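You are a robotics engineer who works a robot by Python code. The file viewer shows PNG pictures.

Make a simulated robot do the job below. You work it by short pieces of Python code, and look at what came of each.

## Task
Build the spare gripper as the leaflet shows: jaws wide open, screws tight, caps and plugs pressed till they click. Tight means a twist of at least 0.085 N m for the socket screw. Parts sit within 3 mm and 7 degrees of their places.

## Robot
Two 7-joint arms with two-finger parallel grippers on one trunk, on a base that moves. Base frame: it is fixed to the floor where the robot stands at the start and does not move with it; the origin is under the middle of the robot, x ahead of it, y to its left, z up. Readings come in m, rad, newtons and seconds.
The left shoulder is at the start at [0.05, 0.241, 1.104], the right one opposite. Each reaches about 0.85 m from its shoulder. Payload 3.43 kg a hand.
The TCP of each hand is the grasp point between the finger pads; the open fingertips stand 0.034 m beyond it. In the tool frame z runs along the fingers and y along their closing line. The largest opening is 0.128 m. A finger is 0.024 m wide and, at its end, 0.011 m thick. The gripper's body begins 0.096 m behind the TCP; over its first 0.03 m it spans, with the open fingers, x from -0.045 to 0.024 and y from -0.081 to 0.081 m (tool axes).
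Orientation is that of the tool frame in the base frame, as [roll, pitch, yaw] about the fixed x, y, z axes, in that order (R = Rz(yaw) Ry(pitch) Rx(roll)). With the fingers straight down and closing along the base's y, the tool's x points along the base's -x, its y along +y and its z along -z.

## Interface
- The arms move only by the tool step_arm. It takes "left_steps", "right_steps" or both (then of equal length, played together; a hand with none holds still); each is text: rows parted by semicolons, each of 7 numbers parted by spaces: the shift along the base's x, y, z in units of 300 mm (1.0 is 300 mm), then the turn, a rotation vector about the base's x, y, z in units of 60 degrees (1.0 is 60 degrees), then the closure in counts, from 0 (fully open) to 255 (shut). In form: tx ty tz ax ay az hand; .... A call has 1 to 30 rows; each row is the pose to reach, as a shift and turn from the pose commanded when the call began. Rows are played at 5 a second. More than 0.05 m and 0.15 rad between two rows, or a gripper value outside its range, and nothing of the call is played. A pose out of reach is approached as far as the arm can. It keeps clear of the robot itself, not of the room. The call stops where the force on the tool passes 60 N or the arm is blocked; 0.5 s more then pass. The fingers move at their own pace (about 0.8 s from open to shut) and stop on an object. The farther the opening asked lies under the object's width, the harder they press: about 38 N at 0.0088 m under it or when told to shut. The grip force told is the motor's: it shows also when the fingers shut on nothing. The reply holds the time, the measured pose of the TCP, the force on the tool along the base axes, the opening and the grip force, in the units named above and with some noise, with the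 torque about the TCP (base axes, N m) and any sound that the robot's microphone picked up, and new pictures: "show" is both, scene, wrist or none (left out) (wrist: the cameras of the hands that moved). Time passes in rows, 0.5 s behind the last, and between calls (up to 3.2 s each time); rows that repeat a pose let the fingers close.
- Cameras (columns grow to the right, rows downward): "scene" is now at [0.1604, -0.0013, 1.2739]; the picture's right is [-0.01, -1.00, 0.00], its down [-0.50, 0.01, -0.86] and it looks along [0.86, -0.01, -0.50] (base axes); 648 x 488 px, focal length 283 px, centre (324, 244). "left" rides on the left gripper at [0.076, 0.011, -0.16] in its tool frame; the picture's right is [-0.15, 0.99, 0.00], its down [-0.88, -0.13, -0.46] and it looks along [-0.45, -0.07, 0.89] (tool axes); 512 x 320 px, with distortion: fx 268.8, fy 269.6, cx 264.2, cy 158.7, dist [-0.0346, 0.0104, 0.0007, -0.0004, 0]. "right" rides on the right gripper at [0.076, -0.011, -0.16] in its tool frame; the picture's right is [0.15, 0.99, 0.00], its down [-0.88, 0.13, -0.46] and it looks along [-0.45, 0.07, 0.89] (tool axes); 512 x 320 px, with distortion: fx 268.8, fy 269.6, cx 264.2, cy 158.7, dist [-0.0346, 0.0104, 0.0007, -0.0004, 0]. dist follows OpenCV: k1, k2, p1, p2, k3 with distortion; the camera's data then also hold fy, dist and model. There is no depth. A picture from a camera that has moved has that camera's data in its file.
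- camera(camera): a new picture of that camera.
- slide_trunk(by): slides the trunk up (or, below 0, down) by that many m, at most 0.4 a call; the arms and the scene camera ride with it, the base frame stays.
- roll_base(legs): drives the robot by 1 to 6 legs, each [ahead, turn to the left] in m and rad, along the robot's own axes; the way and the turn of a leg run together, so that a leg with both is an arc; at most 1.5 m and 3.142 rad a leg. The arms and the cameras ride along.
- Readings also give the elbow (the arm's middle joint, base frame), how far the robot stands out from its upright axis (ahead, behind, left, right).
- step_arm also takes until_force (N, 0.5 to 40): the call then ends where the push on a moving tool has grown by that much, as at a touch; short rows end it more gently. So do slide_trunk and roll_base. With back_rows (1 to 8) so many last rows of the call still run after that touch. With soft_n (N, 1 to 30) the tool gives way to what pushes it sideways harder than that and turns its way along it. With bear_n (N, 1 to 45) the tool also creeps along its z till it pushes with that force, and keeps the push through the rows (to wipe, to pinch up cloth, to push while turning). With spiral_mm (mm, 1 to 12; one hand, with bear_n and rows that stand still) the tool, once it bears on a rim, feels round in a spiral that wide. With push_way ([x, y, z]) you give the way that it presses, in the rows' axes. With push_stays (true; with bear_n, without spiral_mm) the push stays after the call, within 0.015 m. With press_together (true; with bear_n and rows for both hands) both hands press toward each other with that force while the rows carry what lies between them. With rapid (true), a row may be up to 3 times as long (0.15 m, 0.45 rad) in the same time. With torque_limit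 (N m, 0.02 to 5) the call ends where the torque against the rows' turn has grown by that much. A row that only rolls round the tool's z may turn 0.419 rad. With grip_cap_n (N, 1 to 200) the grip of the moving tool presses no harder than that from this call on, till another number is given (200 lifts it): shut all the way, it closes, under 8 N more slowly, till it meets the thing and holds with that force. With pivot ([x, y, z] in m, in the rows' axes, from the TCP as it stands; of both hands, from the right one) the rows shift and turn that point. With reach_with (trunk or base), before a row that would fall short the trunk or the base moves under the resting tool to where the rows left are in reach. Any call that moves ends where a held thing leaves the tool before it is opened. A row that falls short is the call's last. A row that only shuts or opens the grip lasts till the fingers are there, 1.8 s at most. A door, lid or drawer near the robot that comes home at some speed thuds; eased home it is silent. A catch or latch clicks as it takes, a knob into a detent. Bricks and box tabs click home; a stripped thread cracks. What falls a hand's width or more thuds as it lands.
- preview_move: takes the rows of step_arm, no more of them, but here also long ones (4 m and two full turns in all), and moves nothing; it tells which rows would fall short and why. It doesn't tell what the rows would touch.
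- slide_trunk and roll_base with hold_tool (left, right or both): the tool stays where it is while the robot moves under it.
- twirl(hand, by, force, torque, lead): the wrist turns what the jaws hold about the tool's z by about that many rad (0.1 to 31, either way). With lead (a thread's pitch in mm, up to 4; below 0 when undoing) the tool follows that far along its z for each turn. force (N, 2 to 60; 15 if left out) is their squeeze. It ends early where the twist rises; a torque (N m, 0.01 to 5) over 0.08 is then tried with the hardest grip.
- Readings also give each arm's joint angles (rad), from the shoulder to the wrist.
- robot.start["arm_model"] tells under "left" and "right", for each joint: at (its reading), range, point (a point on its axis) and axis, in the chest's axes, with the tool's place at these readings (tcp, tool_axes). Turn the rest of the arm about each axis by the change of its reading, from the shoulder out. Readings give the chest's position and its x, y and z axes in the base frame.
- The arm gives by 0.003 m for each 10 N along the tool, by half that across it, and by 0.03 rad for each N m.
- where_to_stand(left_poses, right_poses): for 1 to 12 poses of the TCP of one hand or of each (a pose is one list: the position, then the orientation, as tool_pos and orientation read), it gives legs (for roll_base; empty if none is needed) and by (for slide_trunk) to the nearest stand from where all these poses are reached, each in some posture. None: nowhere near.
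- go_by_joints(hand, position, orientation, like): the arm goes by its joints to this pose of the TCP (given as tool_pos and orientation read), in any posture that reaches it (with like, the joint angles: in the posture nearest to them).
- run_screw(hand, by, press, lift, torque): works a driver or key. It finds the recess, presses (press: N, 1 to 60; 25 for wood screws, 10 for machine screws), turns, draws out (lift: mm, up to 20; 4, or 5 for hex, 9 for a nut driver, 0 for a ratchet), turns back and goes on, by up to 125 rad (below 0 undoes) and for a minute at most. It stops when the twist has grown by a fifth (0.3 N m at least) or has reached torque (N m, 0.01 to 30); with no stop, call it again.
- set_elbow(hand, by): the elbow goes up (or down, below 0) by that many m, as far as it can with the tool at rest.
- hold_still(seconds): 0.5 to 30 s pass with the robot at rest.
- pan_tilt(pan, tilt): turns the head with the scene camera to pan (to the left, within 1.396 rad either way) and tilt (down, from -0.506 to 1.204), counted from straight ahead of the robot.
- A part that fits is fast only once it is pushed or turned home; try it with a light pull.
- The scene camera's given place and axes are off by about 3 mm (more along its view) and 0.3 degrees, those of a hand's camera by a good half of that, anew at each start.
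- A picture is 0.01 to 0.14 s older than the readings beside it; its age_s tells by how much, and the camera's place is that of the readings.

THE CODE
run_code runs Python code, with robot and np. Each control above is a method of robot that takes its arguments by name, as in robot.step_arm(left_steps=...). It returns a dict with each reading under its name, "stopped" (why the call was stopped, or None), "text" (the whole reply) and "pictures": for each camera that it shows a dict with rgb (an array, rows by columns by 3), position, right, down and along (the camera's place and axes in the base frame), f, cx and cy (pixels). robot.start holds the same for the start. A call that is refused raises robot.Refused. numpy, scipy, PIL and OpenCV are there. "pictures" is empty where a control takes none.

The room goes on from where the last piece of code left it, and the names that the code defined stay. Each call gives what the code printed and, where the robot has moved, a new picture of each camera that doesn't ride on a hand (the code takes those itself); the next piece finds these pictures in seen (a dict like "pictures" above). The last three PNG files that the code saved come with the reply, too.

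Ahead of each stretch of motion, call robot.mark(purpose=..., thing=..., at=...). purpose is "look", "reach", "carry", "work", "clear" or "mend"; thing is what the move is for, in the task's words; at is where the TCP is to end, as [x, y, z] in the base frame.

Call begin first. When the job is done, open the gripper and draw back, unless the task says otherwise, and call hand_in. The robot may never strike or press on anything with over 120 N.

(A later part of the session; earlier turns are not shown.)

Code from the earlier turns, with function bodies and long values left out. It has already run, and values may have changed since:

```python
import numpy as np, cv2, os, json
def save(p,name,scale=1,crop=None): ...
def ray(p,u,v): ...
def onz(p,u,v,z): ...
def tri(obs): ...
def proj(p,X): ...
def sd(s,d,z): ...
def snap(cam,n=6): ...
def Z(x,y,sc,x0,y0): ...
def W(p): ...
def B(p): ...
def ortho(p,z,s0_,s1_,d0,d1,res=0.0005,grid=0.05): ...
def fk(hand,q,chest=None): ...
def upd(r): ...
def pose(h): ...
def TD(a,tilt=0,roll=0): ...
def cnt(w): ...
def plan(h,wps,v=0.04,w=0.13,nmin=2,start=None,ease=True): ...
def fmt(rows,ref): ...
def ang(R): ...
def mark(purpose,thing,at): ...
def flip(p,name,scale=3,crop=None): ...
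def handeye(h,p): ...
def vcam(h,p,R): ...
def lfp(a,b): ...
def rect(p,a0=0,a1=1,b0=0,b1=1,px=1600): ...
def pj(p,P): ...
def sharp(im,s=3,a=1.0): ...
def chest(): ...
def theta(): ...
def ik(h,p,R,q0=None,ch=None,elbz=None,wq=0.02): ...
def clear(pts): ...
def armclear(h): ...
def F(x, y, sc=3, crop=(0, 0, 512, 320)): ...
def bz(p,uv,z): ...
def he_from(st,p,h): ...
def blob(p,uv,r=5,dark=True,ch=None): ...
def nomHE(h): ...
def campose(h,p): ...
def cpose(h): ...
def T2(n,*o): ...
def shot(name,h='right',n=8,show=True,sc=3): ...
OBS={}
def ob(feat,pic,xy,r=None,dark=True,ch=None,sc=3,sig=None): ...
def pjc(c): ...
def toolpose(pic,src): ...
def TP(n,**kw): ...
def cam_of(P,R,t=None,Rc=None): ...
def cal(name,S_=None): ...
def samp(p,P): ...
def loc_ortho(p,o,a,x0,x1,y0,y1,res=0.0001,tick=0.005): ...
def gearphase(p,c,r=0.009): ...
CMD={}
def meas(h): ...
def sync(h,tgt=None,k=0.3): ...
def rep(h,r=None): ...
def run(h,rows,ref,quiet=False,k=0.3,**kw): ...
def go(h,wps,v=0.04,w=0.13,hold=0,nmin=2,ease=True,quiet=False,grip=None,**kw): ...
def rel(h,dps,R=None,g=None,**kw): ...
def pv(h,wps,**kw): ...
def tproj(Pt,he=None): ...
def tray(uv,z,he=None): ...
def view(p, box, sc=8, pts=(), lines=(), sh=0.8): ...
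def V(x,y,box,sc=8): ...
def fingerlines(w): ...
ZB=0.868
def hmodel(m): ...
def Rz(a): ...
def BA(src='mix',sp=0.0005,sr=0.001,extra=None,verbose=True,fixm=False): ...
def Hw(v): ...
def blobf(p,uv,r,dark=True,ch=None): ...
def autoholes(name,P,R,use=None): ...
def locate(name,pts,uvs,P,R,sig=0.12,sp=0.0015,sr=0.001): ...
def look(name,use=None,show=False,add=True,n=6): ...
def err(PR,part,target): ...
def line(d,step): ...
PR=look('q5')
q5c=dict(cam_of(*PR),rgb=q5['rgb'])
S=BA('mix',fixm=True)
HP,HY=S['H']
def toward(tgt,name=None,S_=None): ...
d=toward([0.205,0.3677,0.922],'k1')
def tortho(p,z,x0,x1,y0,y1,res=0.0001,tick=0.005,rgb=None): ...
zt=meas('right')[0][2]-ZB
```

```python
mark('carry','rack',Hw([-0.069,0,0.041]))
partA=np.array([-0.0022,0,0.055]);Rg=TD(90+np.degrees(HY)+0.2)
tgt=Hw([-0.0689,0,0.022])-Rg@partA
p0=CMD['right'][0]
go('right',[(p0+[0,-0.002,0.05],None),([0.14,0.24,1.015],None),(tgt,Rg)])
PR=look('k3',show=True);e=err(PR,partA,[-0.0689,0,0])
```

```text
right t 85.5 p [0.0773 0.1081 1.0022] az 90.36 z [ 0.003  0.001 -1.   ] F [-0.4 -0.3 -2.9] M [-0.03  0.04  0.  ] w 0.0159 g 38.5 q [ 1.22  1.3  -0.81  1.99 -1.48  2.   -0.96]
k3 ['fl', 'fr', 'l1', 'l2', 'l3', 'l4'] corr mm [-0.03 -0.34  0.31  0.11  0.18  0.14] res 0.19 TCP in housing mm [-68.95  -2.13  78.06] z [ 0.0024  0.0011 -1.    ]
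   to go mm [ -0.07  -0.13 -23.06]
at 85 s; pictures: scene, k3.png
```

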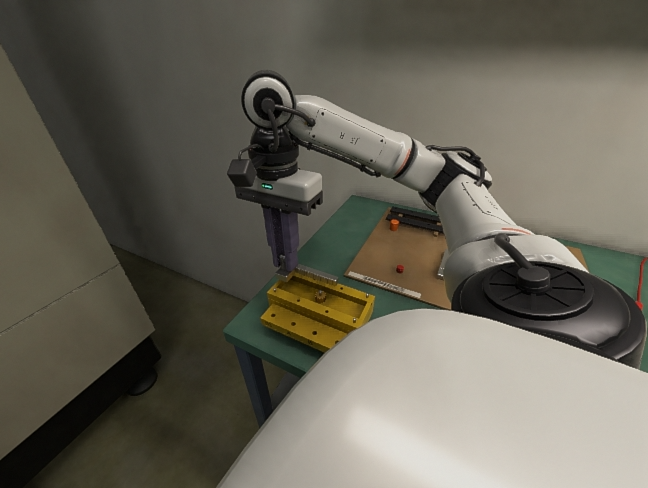

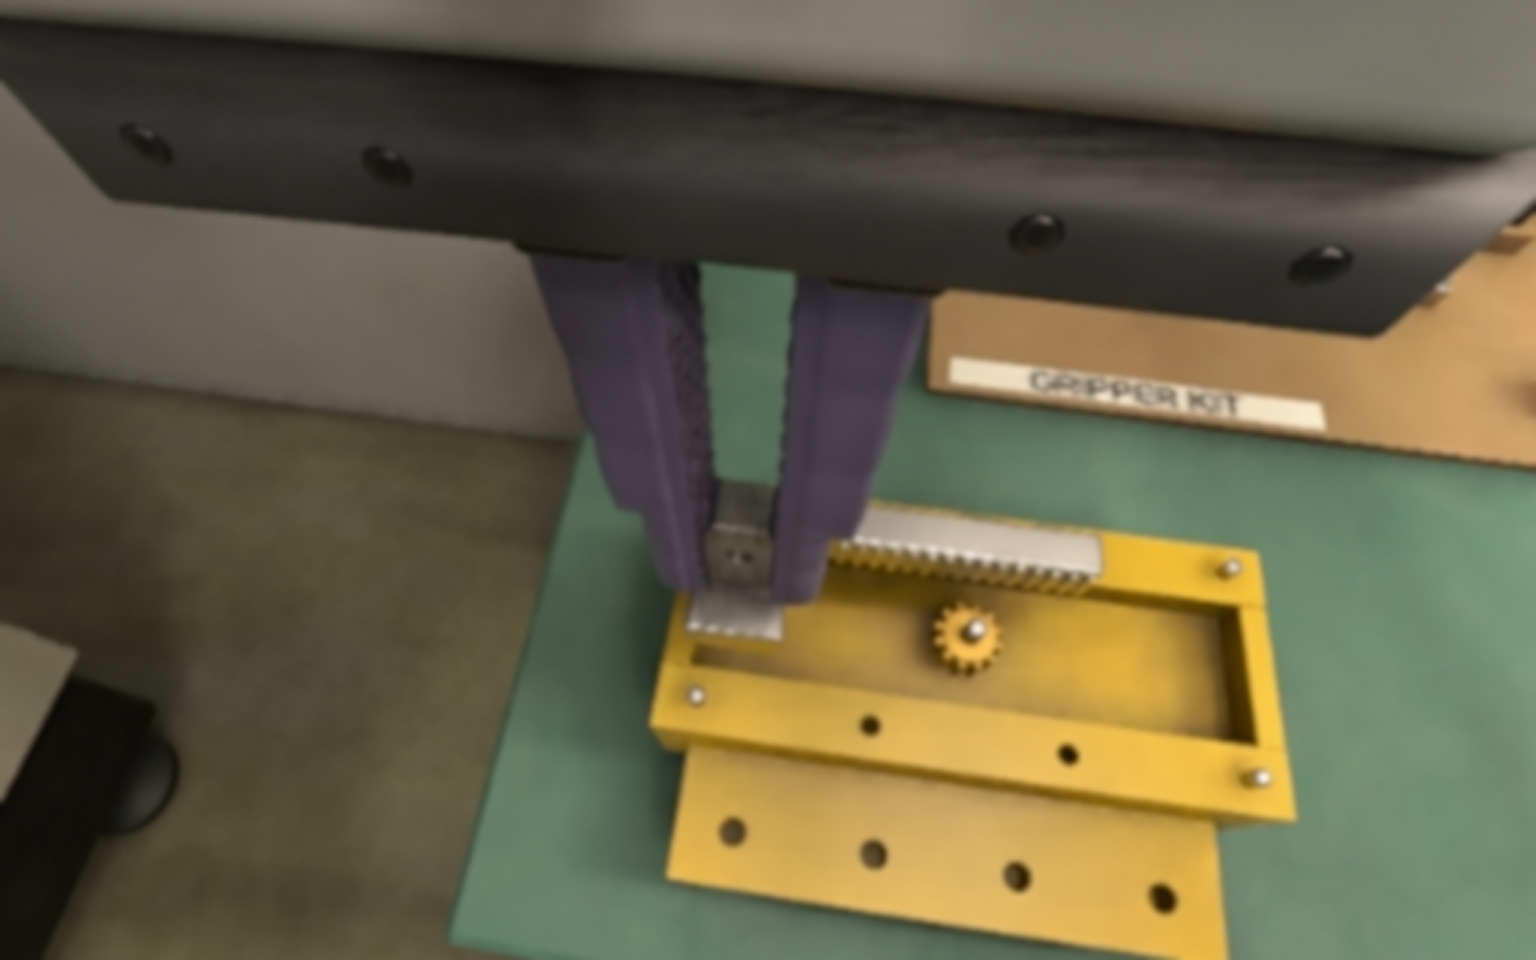

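```python
k3c=dict(cam_of(*PR),rgb=k3['rgb'])
print(gearphase(k3c,Hw([0,0,-0.0025])))
save(np.vstack([tortho(k3,0.055-0.012,-0.03,0.10,-0.028,0.028),loc_ortho(k3c,Hw([-0.069,0,0]),np.degrees(HY),-0.03,0.10,-0.028,0.028)]),'a.png')
save(loc_ortho(k3c,Hw([0,0,0]),np.degrees(HY),-0.02,0.10,-0.045,0.045),'b.png')
def teeth(c,o,a,x0,x1,y,pitch=0.004712):
    e1=np.array([np.cos(np.radians(a)),np.sin(np.radians(a)),0]);e2=np.array([-e1[1],e1[0],0]);x=np.arange(x0,x1,0.0001)
    g=np.mean([samp(c,np.array(o)+x[:,None]*e1+yy*e2)[0][:,2] for yy in(y-0.0003,y,y+0.0003)],0);g=(g-np.polyval(np.polyfit(x,g,2),x))*np.hanning(len(x))
    ps=np.linspace(pitch*0.95,pitch*1.05,201);A=[abs((g*np.exp(-2j*np.pi*x/p)).sum()) for p in ps];pb=ps[int(np.argmax(A))]
    z=(g*np.exp(-2j*np.pi*x/pb)).sum();x_=-np.angle(z)/2/np.pi*pb;mid=(x0+x1)/2;x_+=np.round((mid-x_)/pb)*pb
    return np.round([pb*1e3,x_*1e3,max(A)/len(x)*4],2)
c=dict(cam_of(np.zeros(3),TD(90)),rgb=k3['rgb'])
for y in(0.009,0.0095,0.010,0.0105): print(y,teeth(c,[0,0,-0.043],0,0.045,0.092,y))
```

```text
(np.float64(17.643385550546554), array([1.5, 6.9, 9.1, 2.2, 0.4]))
0.009 [ 4.67 68.26 19.57]
0.0095 [ 4.68 68.32 26.35]
0.01 [ 4.7  68.38 29.78]
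0.0105 [ 4.72 68.46 27.84]
at 85 s; pictures: a.png, b.png
```

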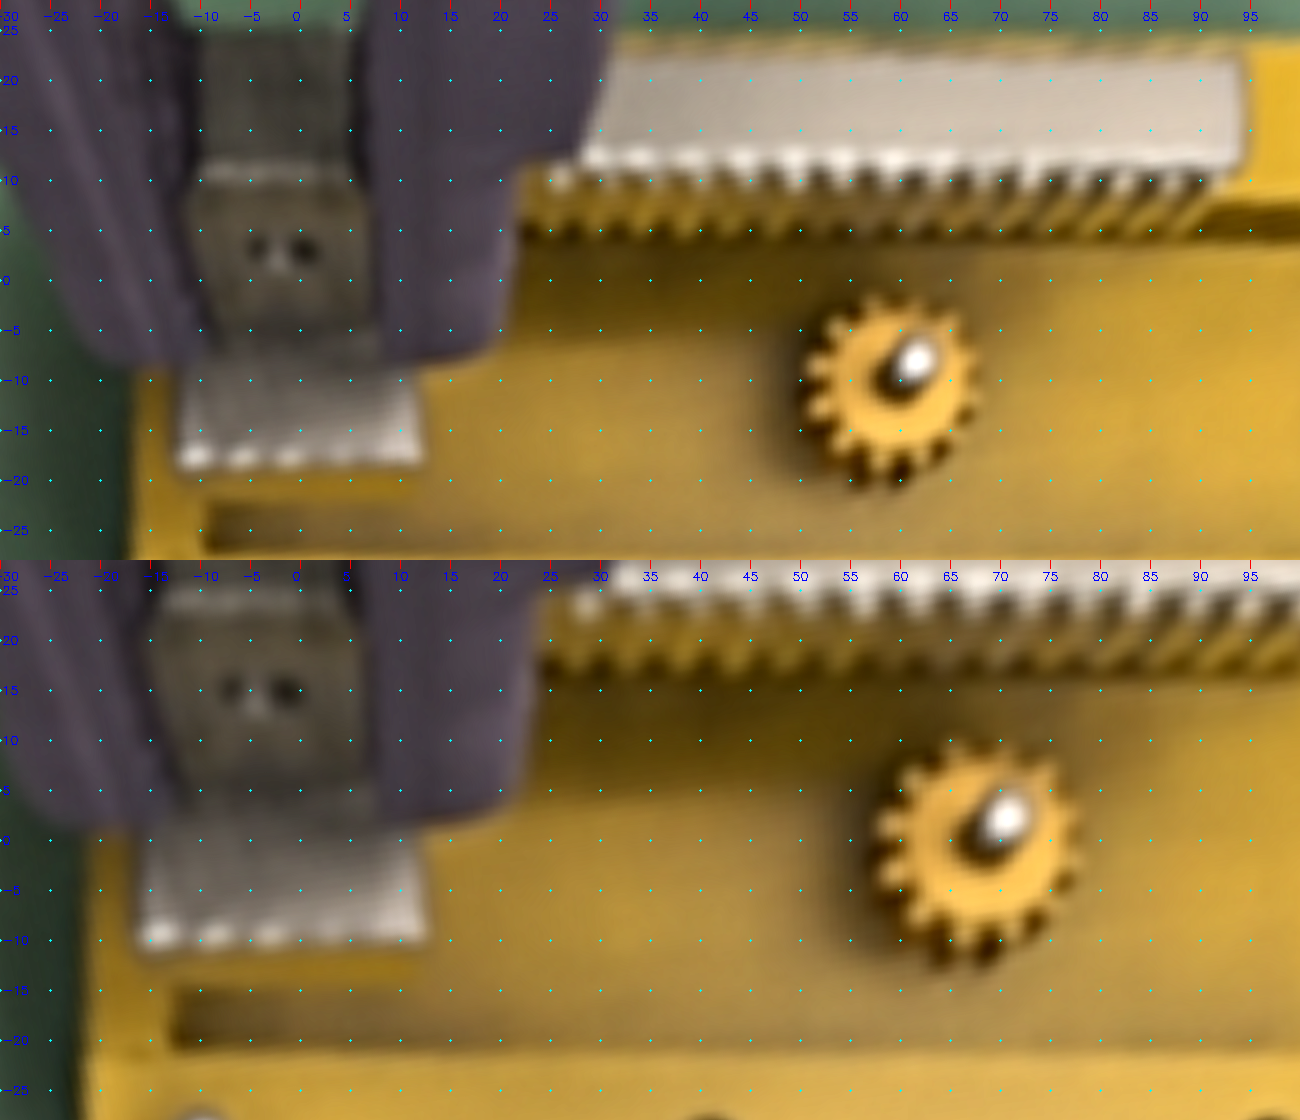

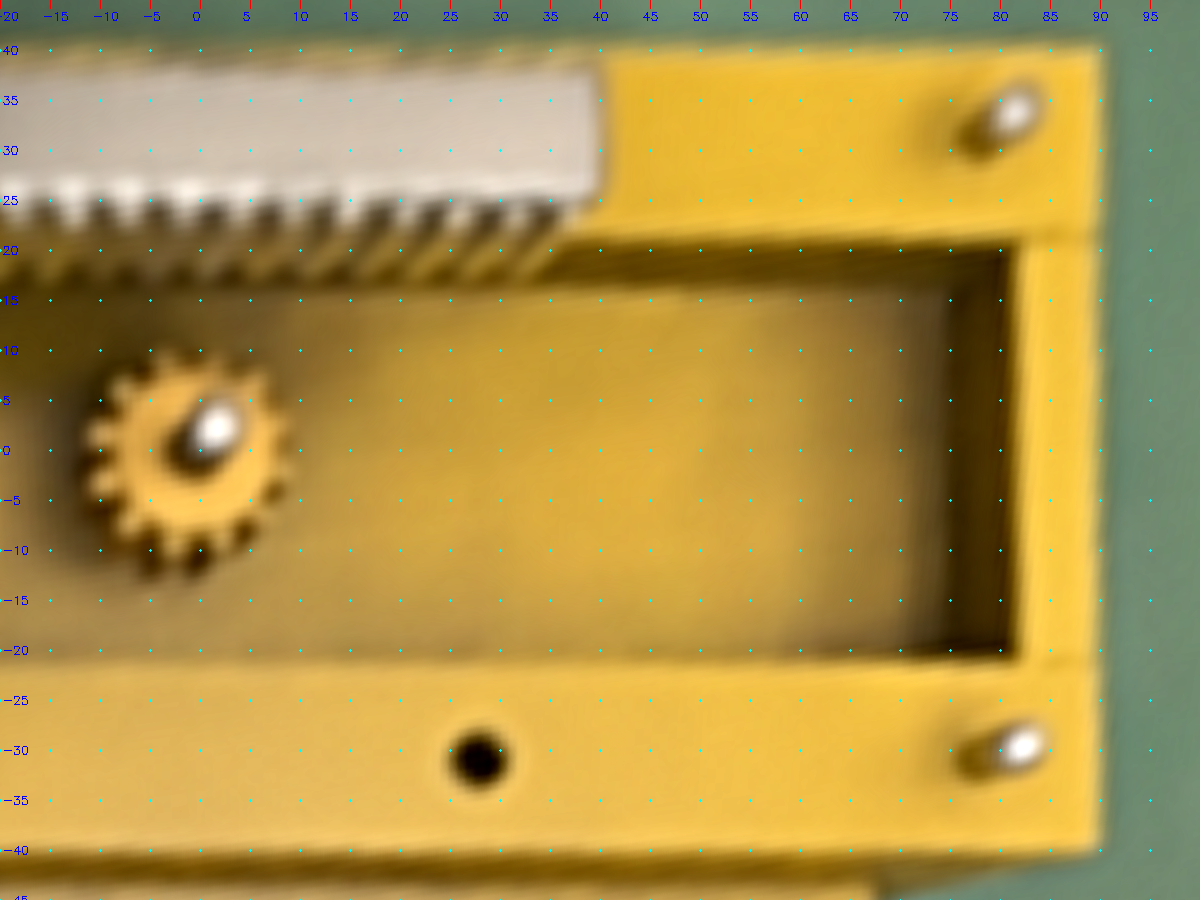

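```python
partA=np.array([-0.0021,0,0.055])
e=err(PR,partA,[-0.0688,0,0.002])
r=rel('right',[e*0.4,e*0.75,e*0.93,e])
PR=look('k4');e=err(PR,partA,[-0.0688,0,0]);e2=err(PR,partA+[-0.0003,-0.09,0],[0.0212,0,0])
```

```text
to go mm [  0.03  -0.03 -21.06]
right t 86.6 p [0.077  0.108  0.9802] az 90.35 z [ 0.003  0.002 -1.   ] F [-0.1 -0.1 -2.8] M [-0.01  0.07  0.02] w 0.0159 g 37.9 q [ 1.16  1.33 -0.82  2.02 -1.51  1.93 -0.97]
k4 ['fl', 'fr', 'l1', 'l2', 'l3', 'l4'] corr mm [ 0.57  0.28  1.1   0.26 -0.02  0.23] res 0.20 TCP in housing mm [-68.73  -1.61  56.86] z [ 0.0026  0.0021 -1.    ]
   to go mm [-0.21 -0.61 -1.86]
   to go mm [-0.21 -1.27 -2.1 ]
at 87 s; pictures: scene
```

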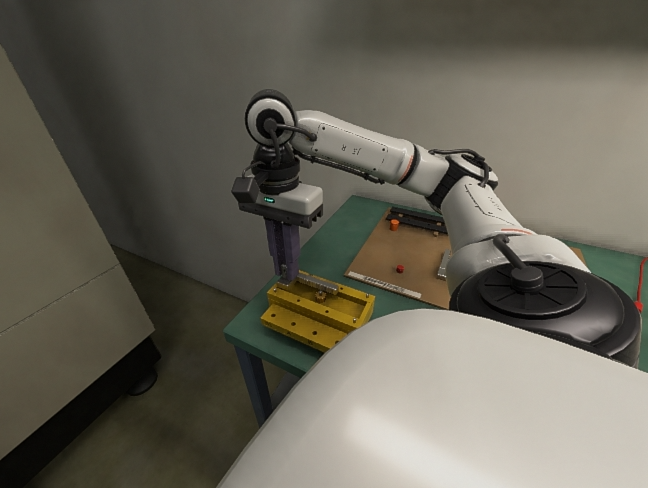

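```python
c=np.array([-0.0002,-0.0006,0])
zs=[0.0005,0.0012,0.002,0.003,0.004,0.005,0.0065,0.008,0.010,0.012,0.014,0.0155,0.017,0.0185]
r=rel('right',[c+[0,0,-z] for z in zs],until_force=4)
PR=look('k5');e=err(PR,partA,[-0.0688,0,-0.014])
save(view(k5,(600,420,1300,820),6),'a.png')
```

```text
right t 88.2 p [0.0765 0.1065 0.9797] az 90.33 z [ 0.001  0.001 -1.   ] F [ 0.1 -0.1 -2.2] M [-0.02  0.02 -0.01] w 0.0159 g 38.1 q [ 1.16  1.32 -0.83  2.02 -1.51  1.93 -0.96]
   >> stopped in row 5 (right hand): the force on the tool changed by as much as was asked; the commanded pose now lies on the row's line, as far along as the tool got
k5 ['bl', 'br', 'fl', 'fr', 'l1', 'l2', 'l3', 'l4'] corr mm [ 0.72  0.16  0.51  0.44 -0.14  0.37] res 0.26 TCP in housing mm [-69.08  -3.23  55.77] z [ 0.0015  0.0014 -1.    ]
   to go mm [  0.2    1.05 -14.77]
at 88 s; pictures: scene, a.png
```

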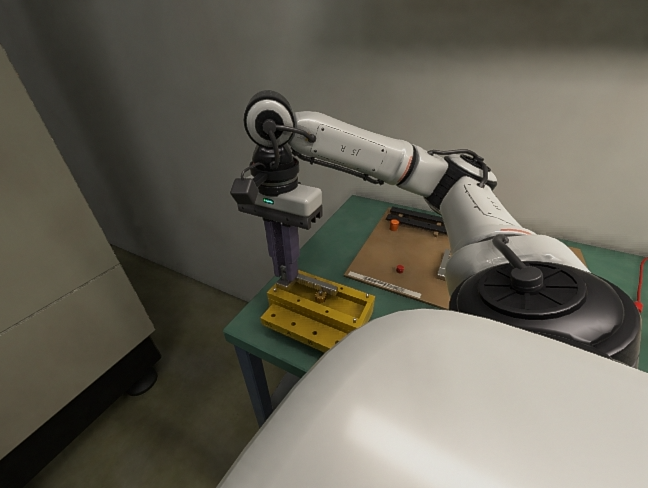

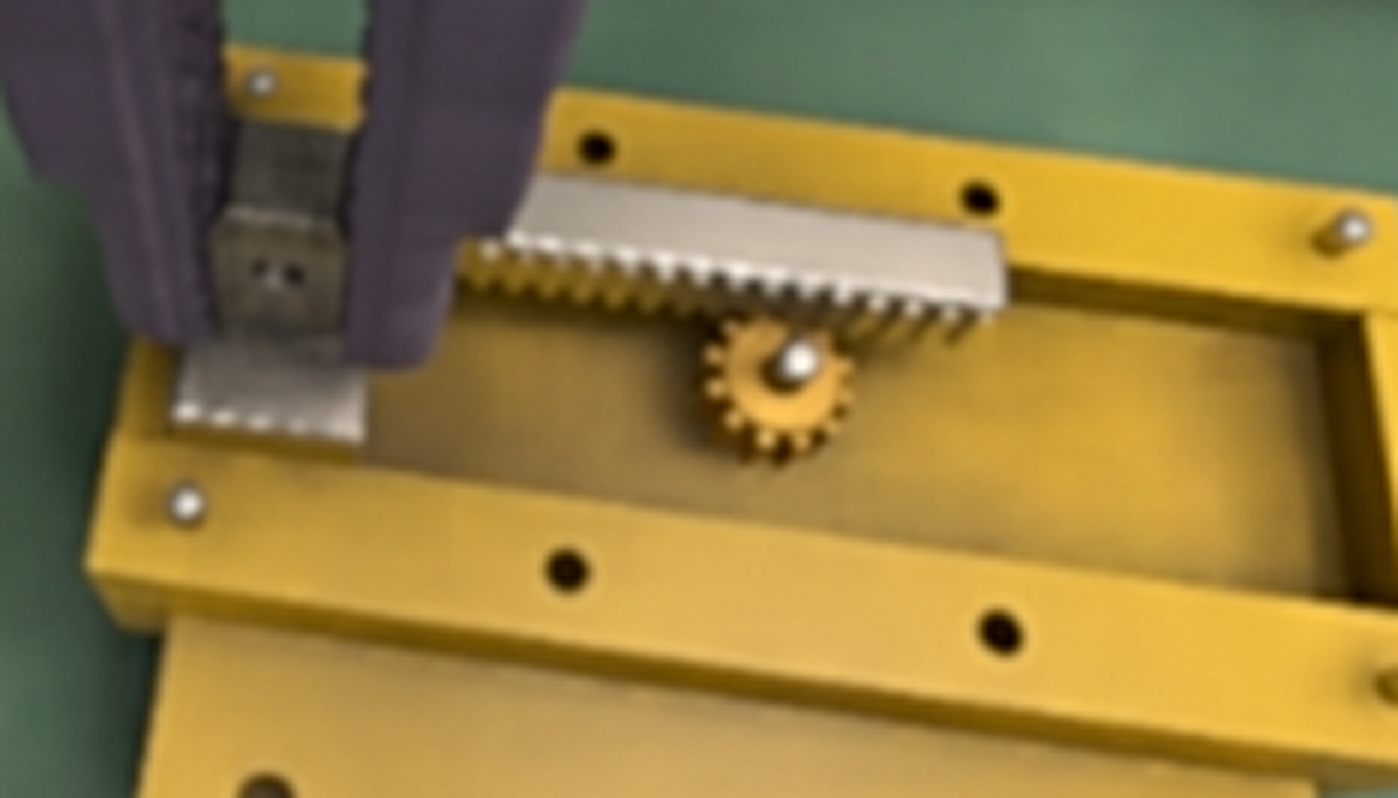

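```python
r=rel('right',[[0.0001,0.0002,-0.0006],[0.0002,0.0005,-0.0012],[0.0002,0.0008,-0.0015],[0.0002,0.0011,-0.0017],[0.0002,0.0013,-0.002]])
PR=look('k6');e=err(PR,partA,[-0.0688,0,-0.014])
```

```text
right t 89.6 p [0.0774 0.1075 0.9778] az 90.32 z [ 0.005  0.001 -1.   ] F [-0.1 -0.2 -3. ] M [-0.02  0.04  0.  ] w 0.0159 g 38.2 q [ 1.15  1.33 -0.83  2.02 -1.51  1.92 -0.97]
k6 ['br', 'fl', 'fr', 'l1', 'l2', 'l3', 'l4'] corr mm [-0.22  0.57  0.27  0.42  0.21  0.05] res 0.23 TCP in housing mm [-69.06  -1.83  53.6 ] z [ 0.0044  0.0013 -1.    ]
   to go mm [  0.02  -0.35 -12.6 ]
at 90 s; pictures: scene
```

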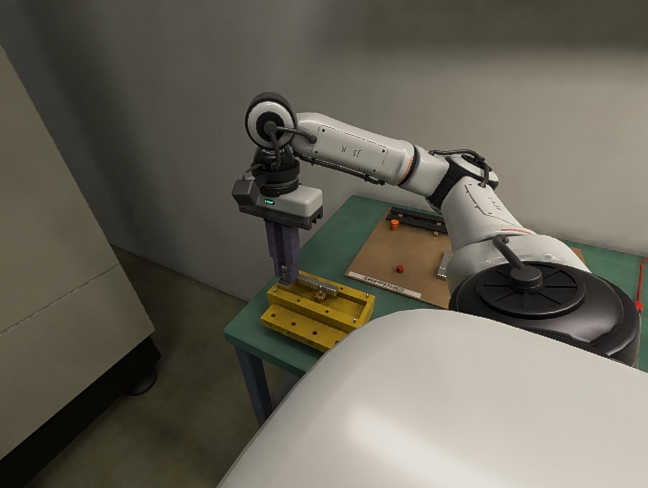

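```python
zs=[0.0008,0.0016,0.0025,0.004,0.006,0.008,0.010,0.0115,0.013,0.0145,0.016]
r=rel('right',[[0,0,-z] for z in zs],until_force=5)
PR=look('k7');e=err(PR,partA,[-0.0688,0,-0.014])
save(view(k7,(600,420,1300,820),6),'a.png')
```

```text
right t 92.3 p [0.077  0.1083 0.9642] az 90.26 z [ 0.001  0.002 -1.   ] F [-0.1 -1.3 -2.2] M [-0.06  0.08 -0.02] w 0.0159 g 38.0 q [ 1.12  1.34 -0.84  2.03 -1.53  1.88 -0.98]
   >> stopped in row 11 (right hand): the force on the tool changed by as much as was asked; the commanded pose now lies on the row's line, as far along as the tool got
k7 ['bl', 'br', 'fl', 'fr', 'l1', 'l2', 'l3', 'l4'] corr mm [-0.03 -0.21  1.99 -0.18 -0.45  0.65] res 0.22 TCP in housing mm [-69.25  -1.72  41.72] z [ 0.0017  0.0016 -1.    ]
   to go mm [ 0.37 -0.47 -0.73]
at 92 s; pictures: scene, a.png
```

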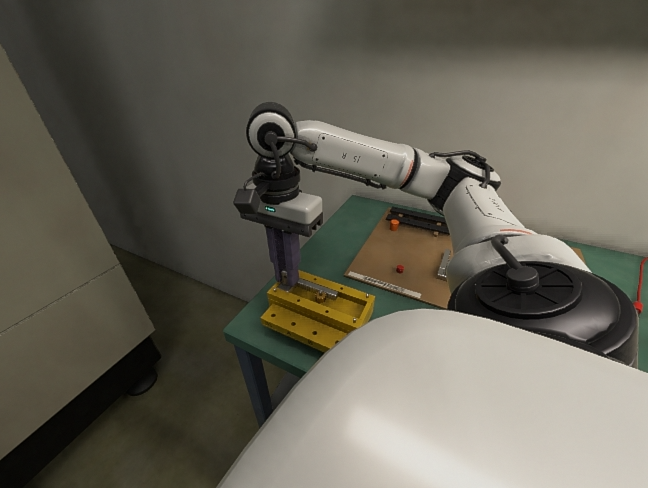

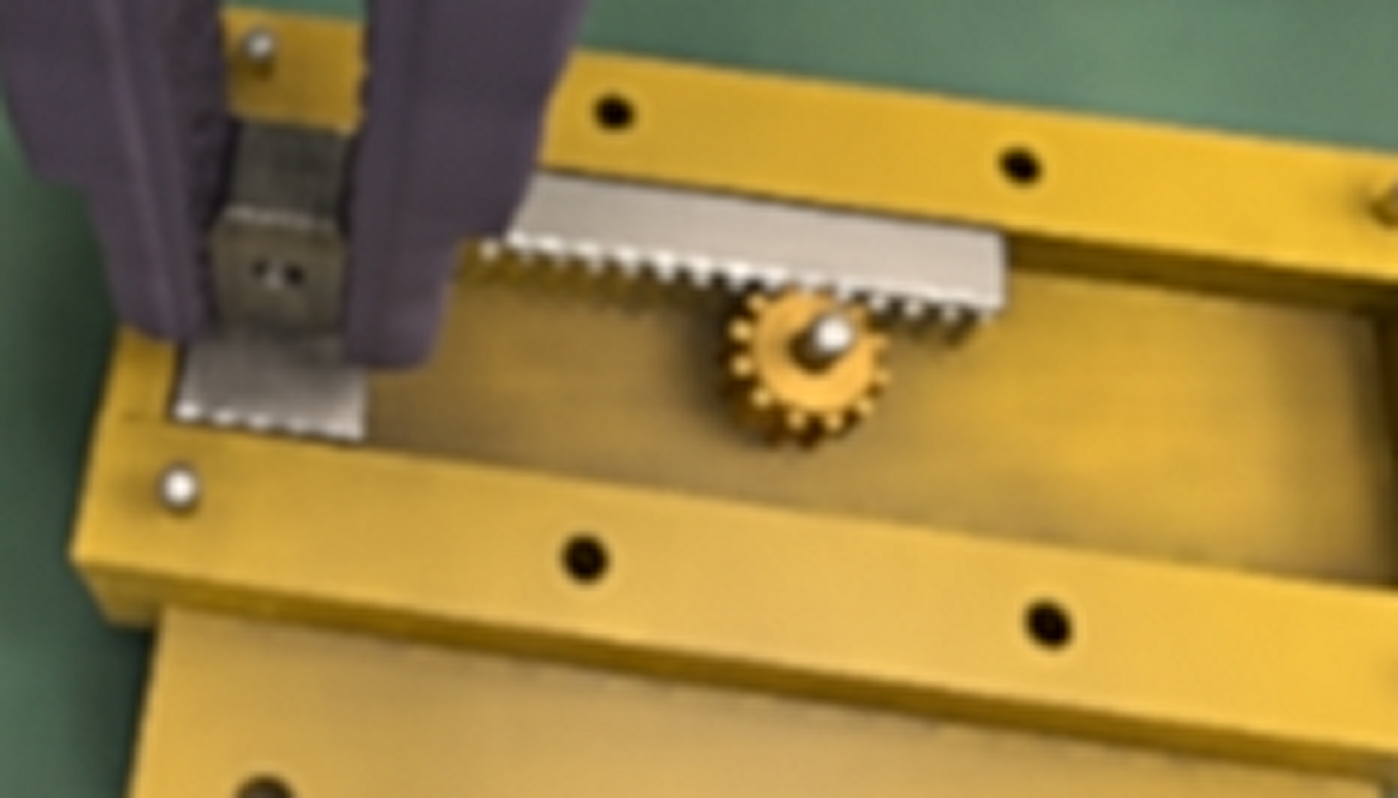

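```python
mark('clear','rack',[0.08,0.11,1.01])
r=rel('right',[[0,0,0],[0,0,0.012],[0,0.001,0.032],[0.002,0.004,0.05]],g=[cnt(0.028),cnt(0.03),cnt(0.034),cnt(0.04)])
PR=look('k8');k8c=dict(cam_of(*PR),rgb=k8['rgb']);print(gearphase(k8c,Hw([0,0,-0.0025])))
save(loc_ortho(k8c,Hw([0,0,-0.002]),np.degrees(HY),-0.095,0.035,-0.028,0.028),'a.png')
mark('reach','rack',[0.35,0.328,0.922])
go('right',[([0.20,0.22,1.015],TD(50)),([0.348,0.328,0.978],TD(-1.5),cnt(0.04))])
shot('k9');
```

```text
right t 94.2 p [0.0795 0.1114 1.0158] az 90.29 z [ 0.001  0.003 -1.   ] F [ 0.5  0.3 -1.4] M [-0.01  0.    0.04] w 0.0405 g 0.1 q [ 1.33  1.31 -0.88  1.97 -1.44  2.02 -0.96]
k8 ['br', 'fl', 'fr', 'l1', 'l2', 'l3', 'l4'] corr mm [ 0.57  0.72  1.35  0.21 -0.05 -0.51] res 0.18 TCP in housing mm [-66.21   2.24  92.76] z [ 0.001   0.0029 -1.    ]
(np.float64(18.422453399411776), array([1.2, 7.3, 9. , 1.8, 1. ]))
right t 97.7 p [0.3499 0.3285 0.9797] az -1.33 z [ 0.002 -0.003 -1.   ] F [-0.1 -0.1 -0.3] M [ 0.    0.   -0.02] w 0.0405 g 0.1 q [ 1.29  2.38 -1.26  1.89 -1.34  1.62 -0.48]
k9 cam-derived [0.3499 0.329  0.9797] az -1.36 [ 0.0023 -0.0033 -1.    ]
at 98 s; pictures: scene, a.png, k9.png
```

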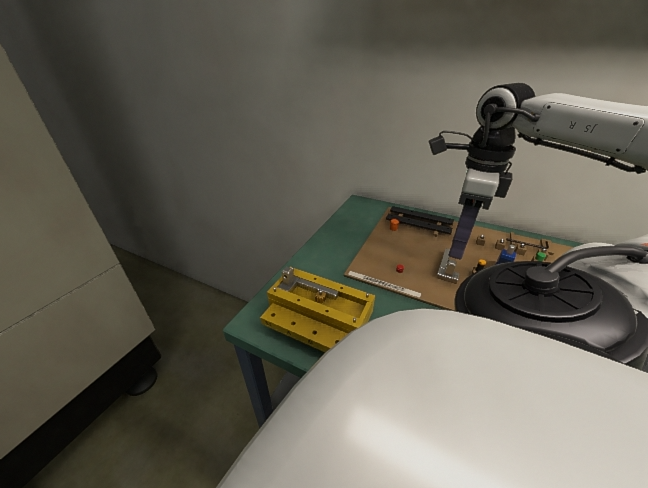

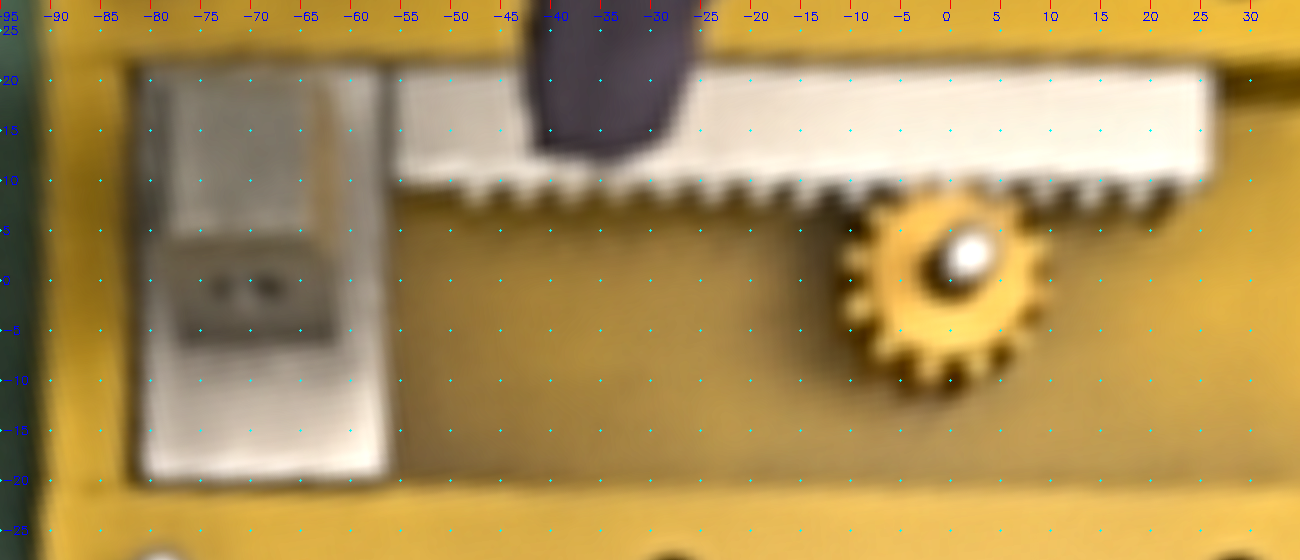

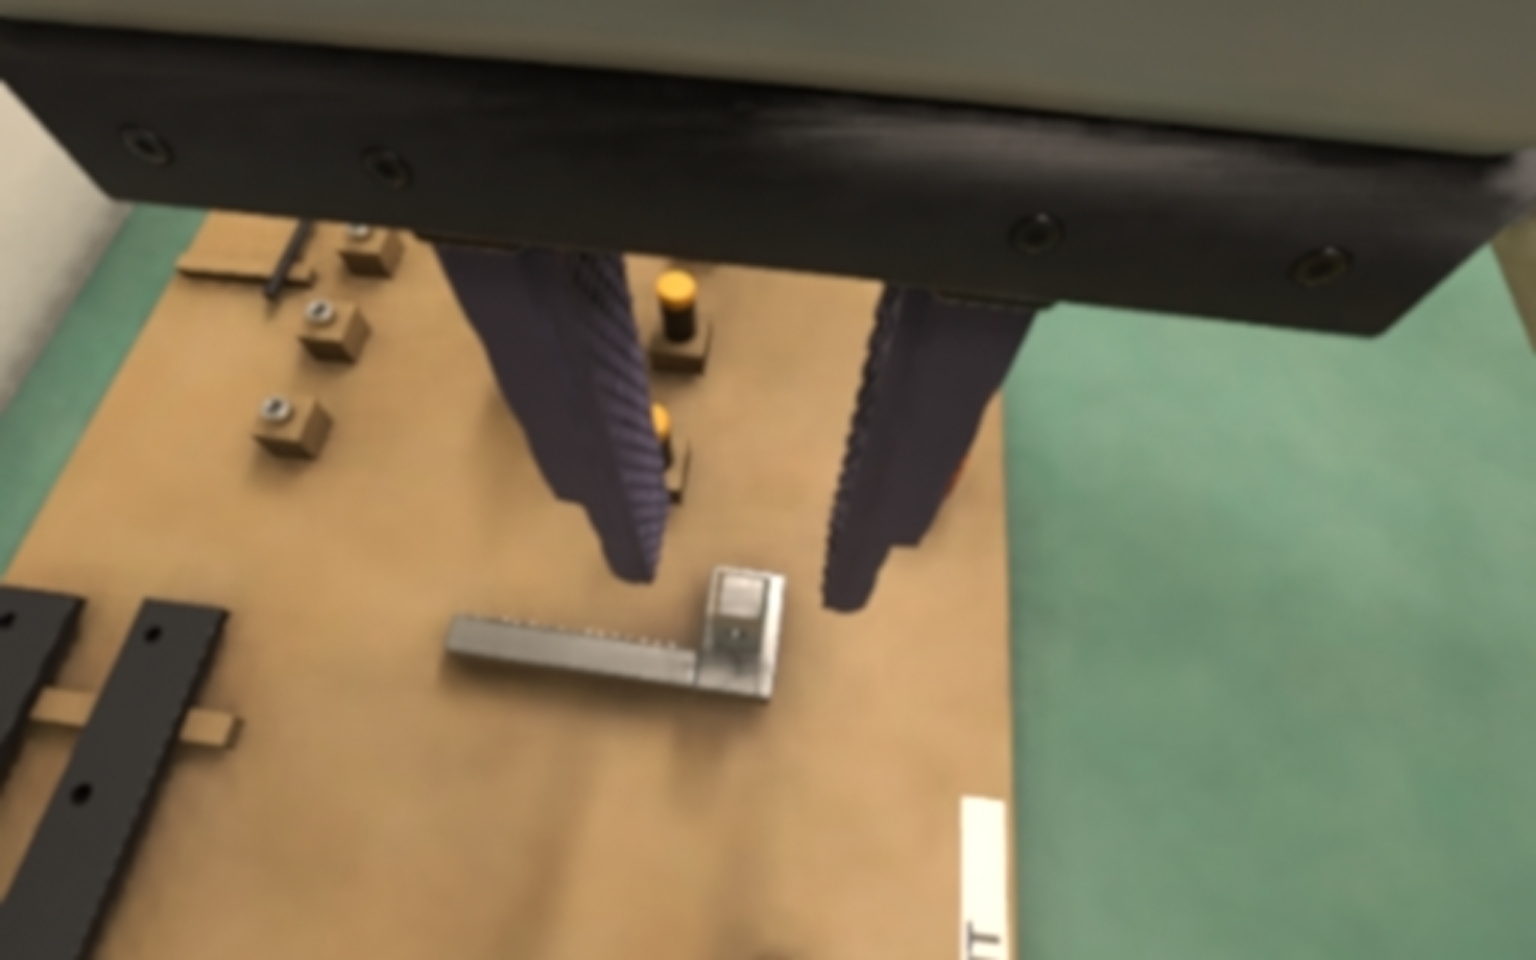

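```python
ob('cn4','k9',(153,634),4,sig=0.3);ob('cn3','k9',(81,794),4.5,sig=0.3);ob('scr1','k9',(275,408));ob('scr2','k9',(319,312));ob('o2','k9',(677,286));ob('lab','k9',(962,797))
for k in list(OBS):
    if k.startswith('rA_') : OBS.pop(k)
S=BA('mix',fixm=True);HEC=(S['t'],S['Rc']);HP,HY=S['H'];HR=Rz(HY)
save(loc_ortho(cal('k9'),[0.350,0.328,0.8795],-91.5,-0.10,0.03,-0.028,0.028),'a.png')
for k in('cn4','cn3','cn2','cf4','cf3','cf1','scr1','scr2','scr3','scr4','keytip'): print(k,S['X'][k])
print(S['P']['k9'])
```

```text
mix cost 69.7 he dt mm [ 0.76 -0.59  2.49] +- [0.34 0.3  0.83] drot deg [-0.051  0.134  0.2  ] rms px 0.236 
   model mm [28. 31. 63. 24. 21. 63.] H [0.1463 0.1099 0.924 ] 0.17
cn4 [0.3234 0.5203 0.8823]
cn3 [0.2737 0.5197 0.883 ]
cn2 [0.2178 0.52   0.8831]
cf4 [0.3223 0.5702 0.8846]
cf3 [0.2722 0.5705 0.8841]
cf1 [0.1658 0.5721 0.8832]
scr1 [0.4079 0.507  0.8897]
scr2 [0.4528 0.5072 0.8893]
scr3 [0.4982 0.507  0.8898]
scr4 [0.5435 0.5092 0.8873]
keytip [0.4676 0.5377 0.8809]
[0.3499 0.3281 0.9795]
at 98 s; pictures: a.png
```

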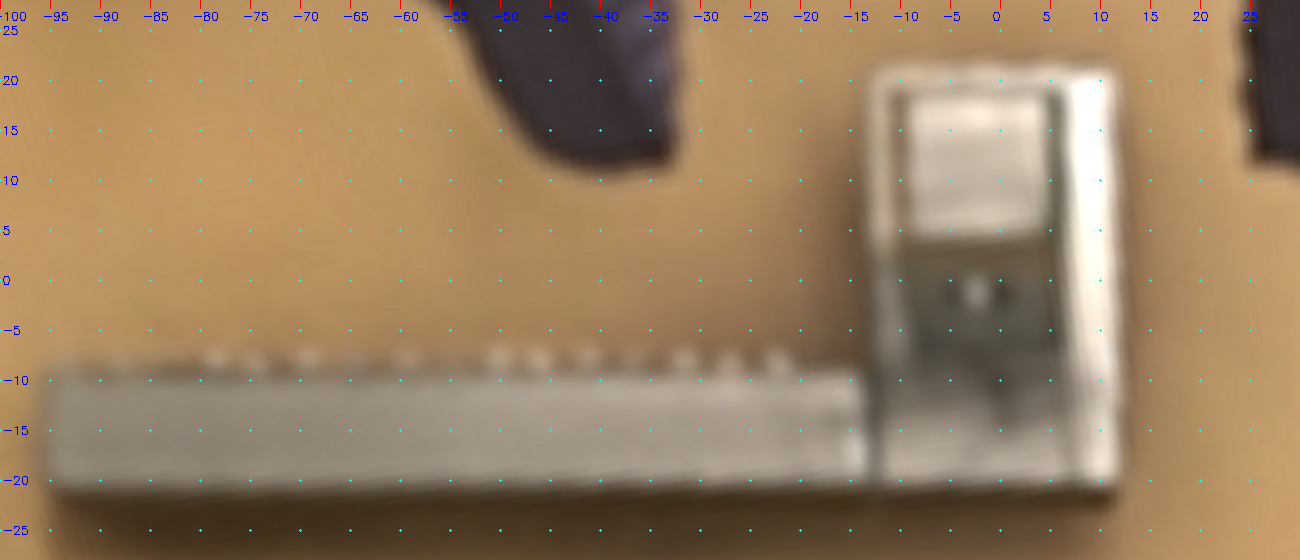

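```python
d=toward([0.3504,0.3287,0.922],'k9');print(d)
r=go('right',[(CMD['right'][0]+d,TD(-1.2),cnt(0.03))],v=0.02,grip=255)
shot('k10',show=False);zt=meas('right')[0][2]-ZB;print(zt)
save(tortho(k10,zt-0.0115,-0.10,0.03,-0.028,0.028),'a.png')
Rg=TD(90+np.degrees(HY));tgt=Hw([0.0688,0,0.022+0.055])
p0=CMD['right'][0]
wB=[(p0+[-0.003,-0.003,0.06],None),([0.28,0.21,1.005],TD(45)),(tgt,Rg)]
pv('right',wB+[(tgt-[0,0,0.037],None)])
```

```text
[ 0.0005  0.0006 -0.0575]
right t 99.6 p [0.3485 0.3281 0.922 ] az -1.03 z [ 0.001  0.002 -1.   ] F [0.6 1.  0.1] M [-0.04  0.06 -0.04] w 0.0155 g 38.2 q [ 1.32  2.37 -1.44  1.92 -1.42  1.47 -0.48]
k10 cam-derived [0.3481 0.3283 0.9216] az -1.04 [ 0.0022  0.0019 -1.    ]
0.05399222934233261
19 rows: every row is in reach
at 100 s; pictures: scene, a.png
```

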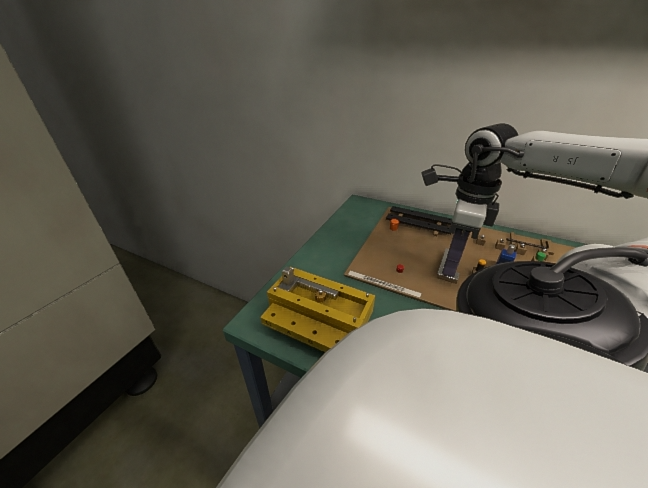

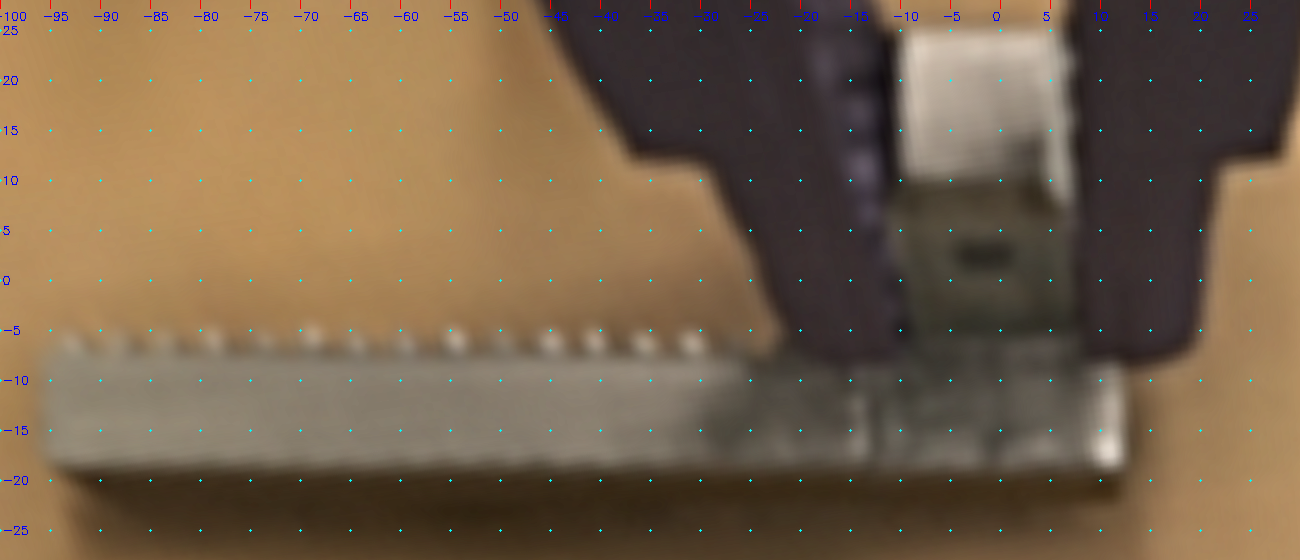

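```python
mark('carry','rack',Hw([0.069,0,0.041]))
partB=np.array([-0.0021,0,0.0537]);tgt=Hw([0.0689,0,0.016])-Rg@partB
go('right',wB[:2]+[(tgt+[0.004,0.006,0.008],TD(86)),(tgt,Rg)])
PR=look('k11',show=True);e=err(PR,partB,[0.0689,0,0])
k11c=dict(cam_of(*PR),rgb=k11['rgb'])
save(np.vstack([tortho(k11,0.0425,-0.10,0.03,-0.028,0.028),loc_ortho(k11c,Hw([0.069,0,-0.002]),np.degrees(HY),-0.10,0.03,-0.028,0.028)]),'a.png')
```

```text
right t 103.6 p [0.2162 0.1091 0.9939] az 90.20 z [-0.002 -0.001 -1.   ] F [-0.4 -0.9 -2.8] M [ 0.   -0.05  0.  ] w 0.0155 g 37.4 q [ 1.28  1.87 -0.9   2.41 -1.22  1.76 -1.03]
k11 ['bl', 'fl', 'fr', 'l1', 'l2', 'l3', 'l4'] corr mm [-0.39 -0.45 -0.1   0.43 -0.35 -0.21] res 0.15 TCP in housing mm [69.54 -1.49 69.84] z [-0.0021 -0.0003 -1.    ]
   to go mm [ -0.52  -0.59 -16.14]
at 104 s; pictures: scene, k11.png, a.png
```

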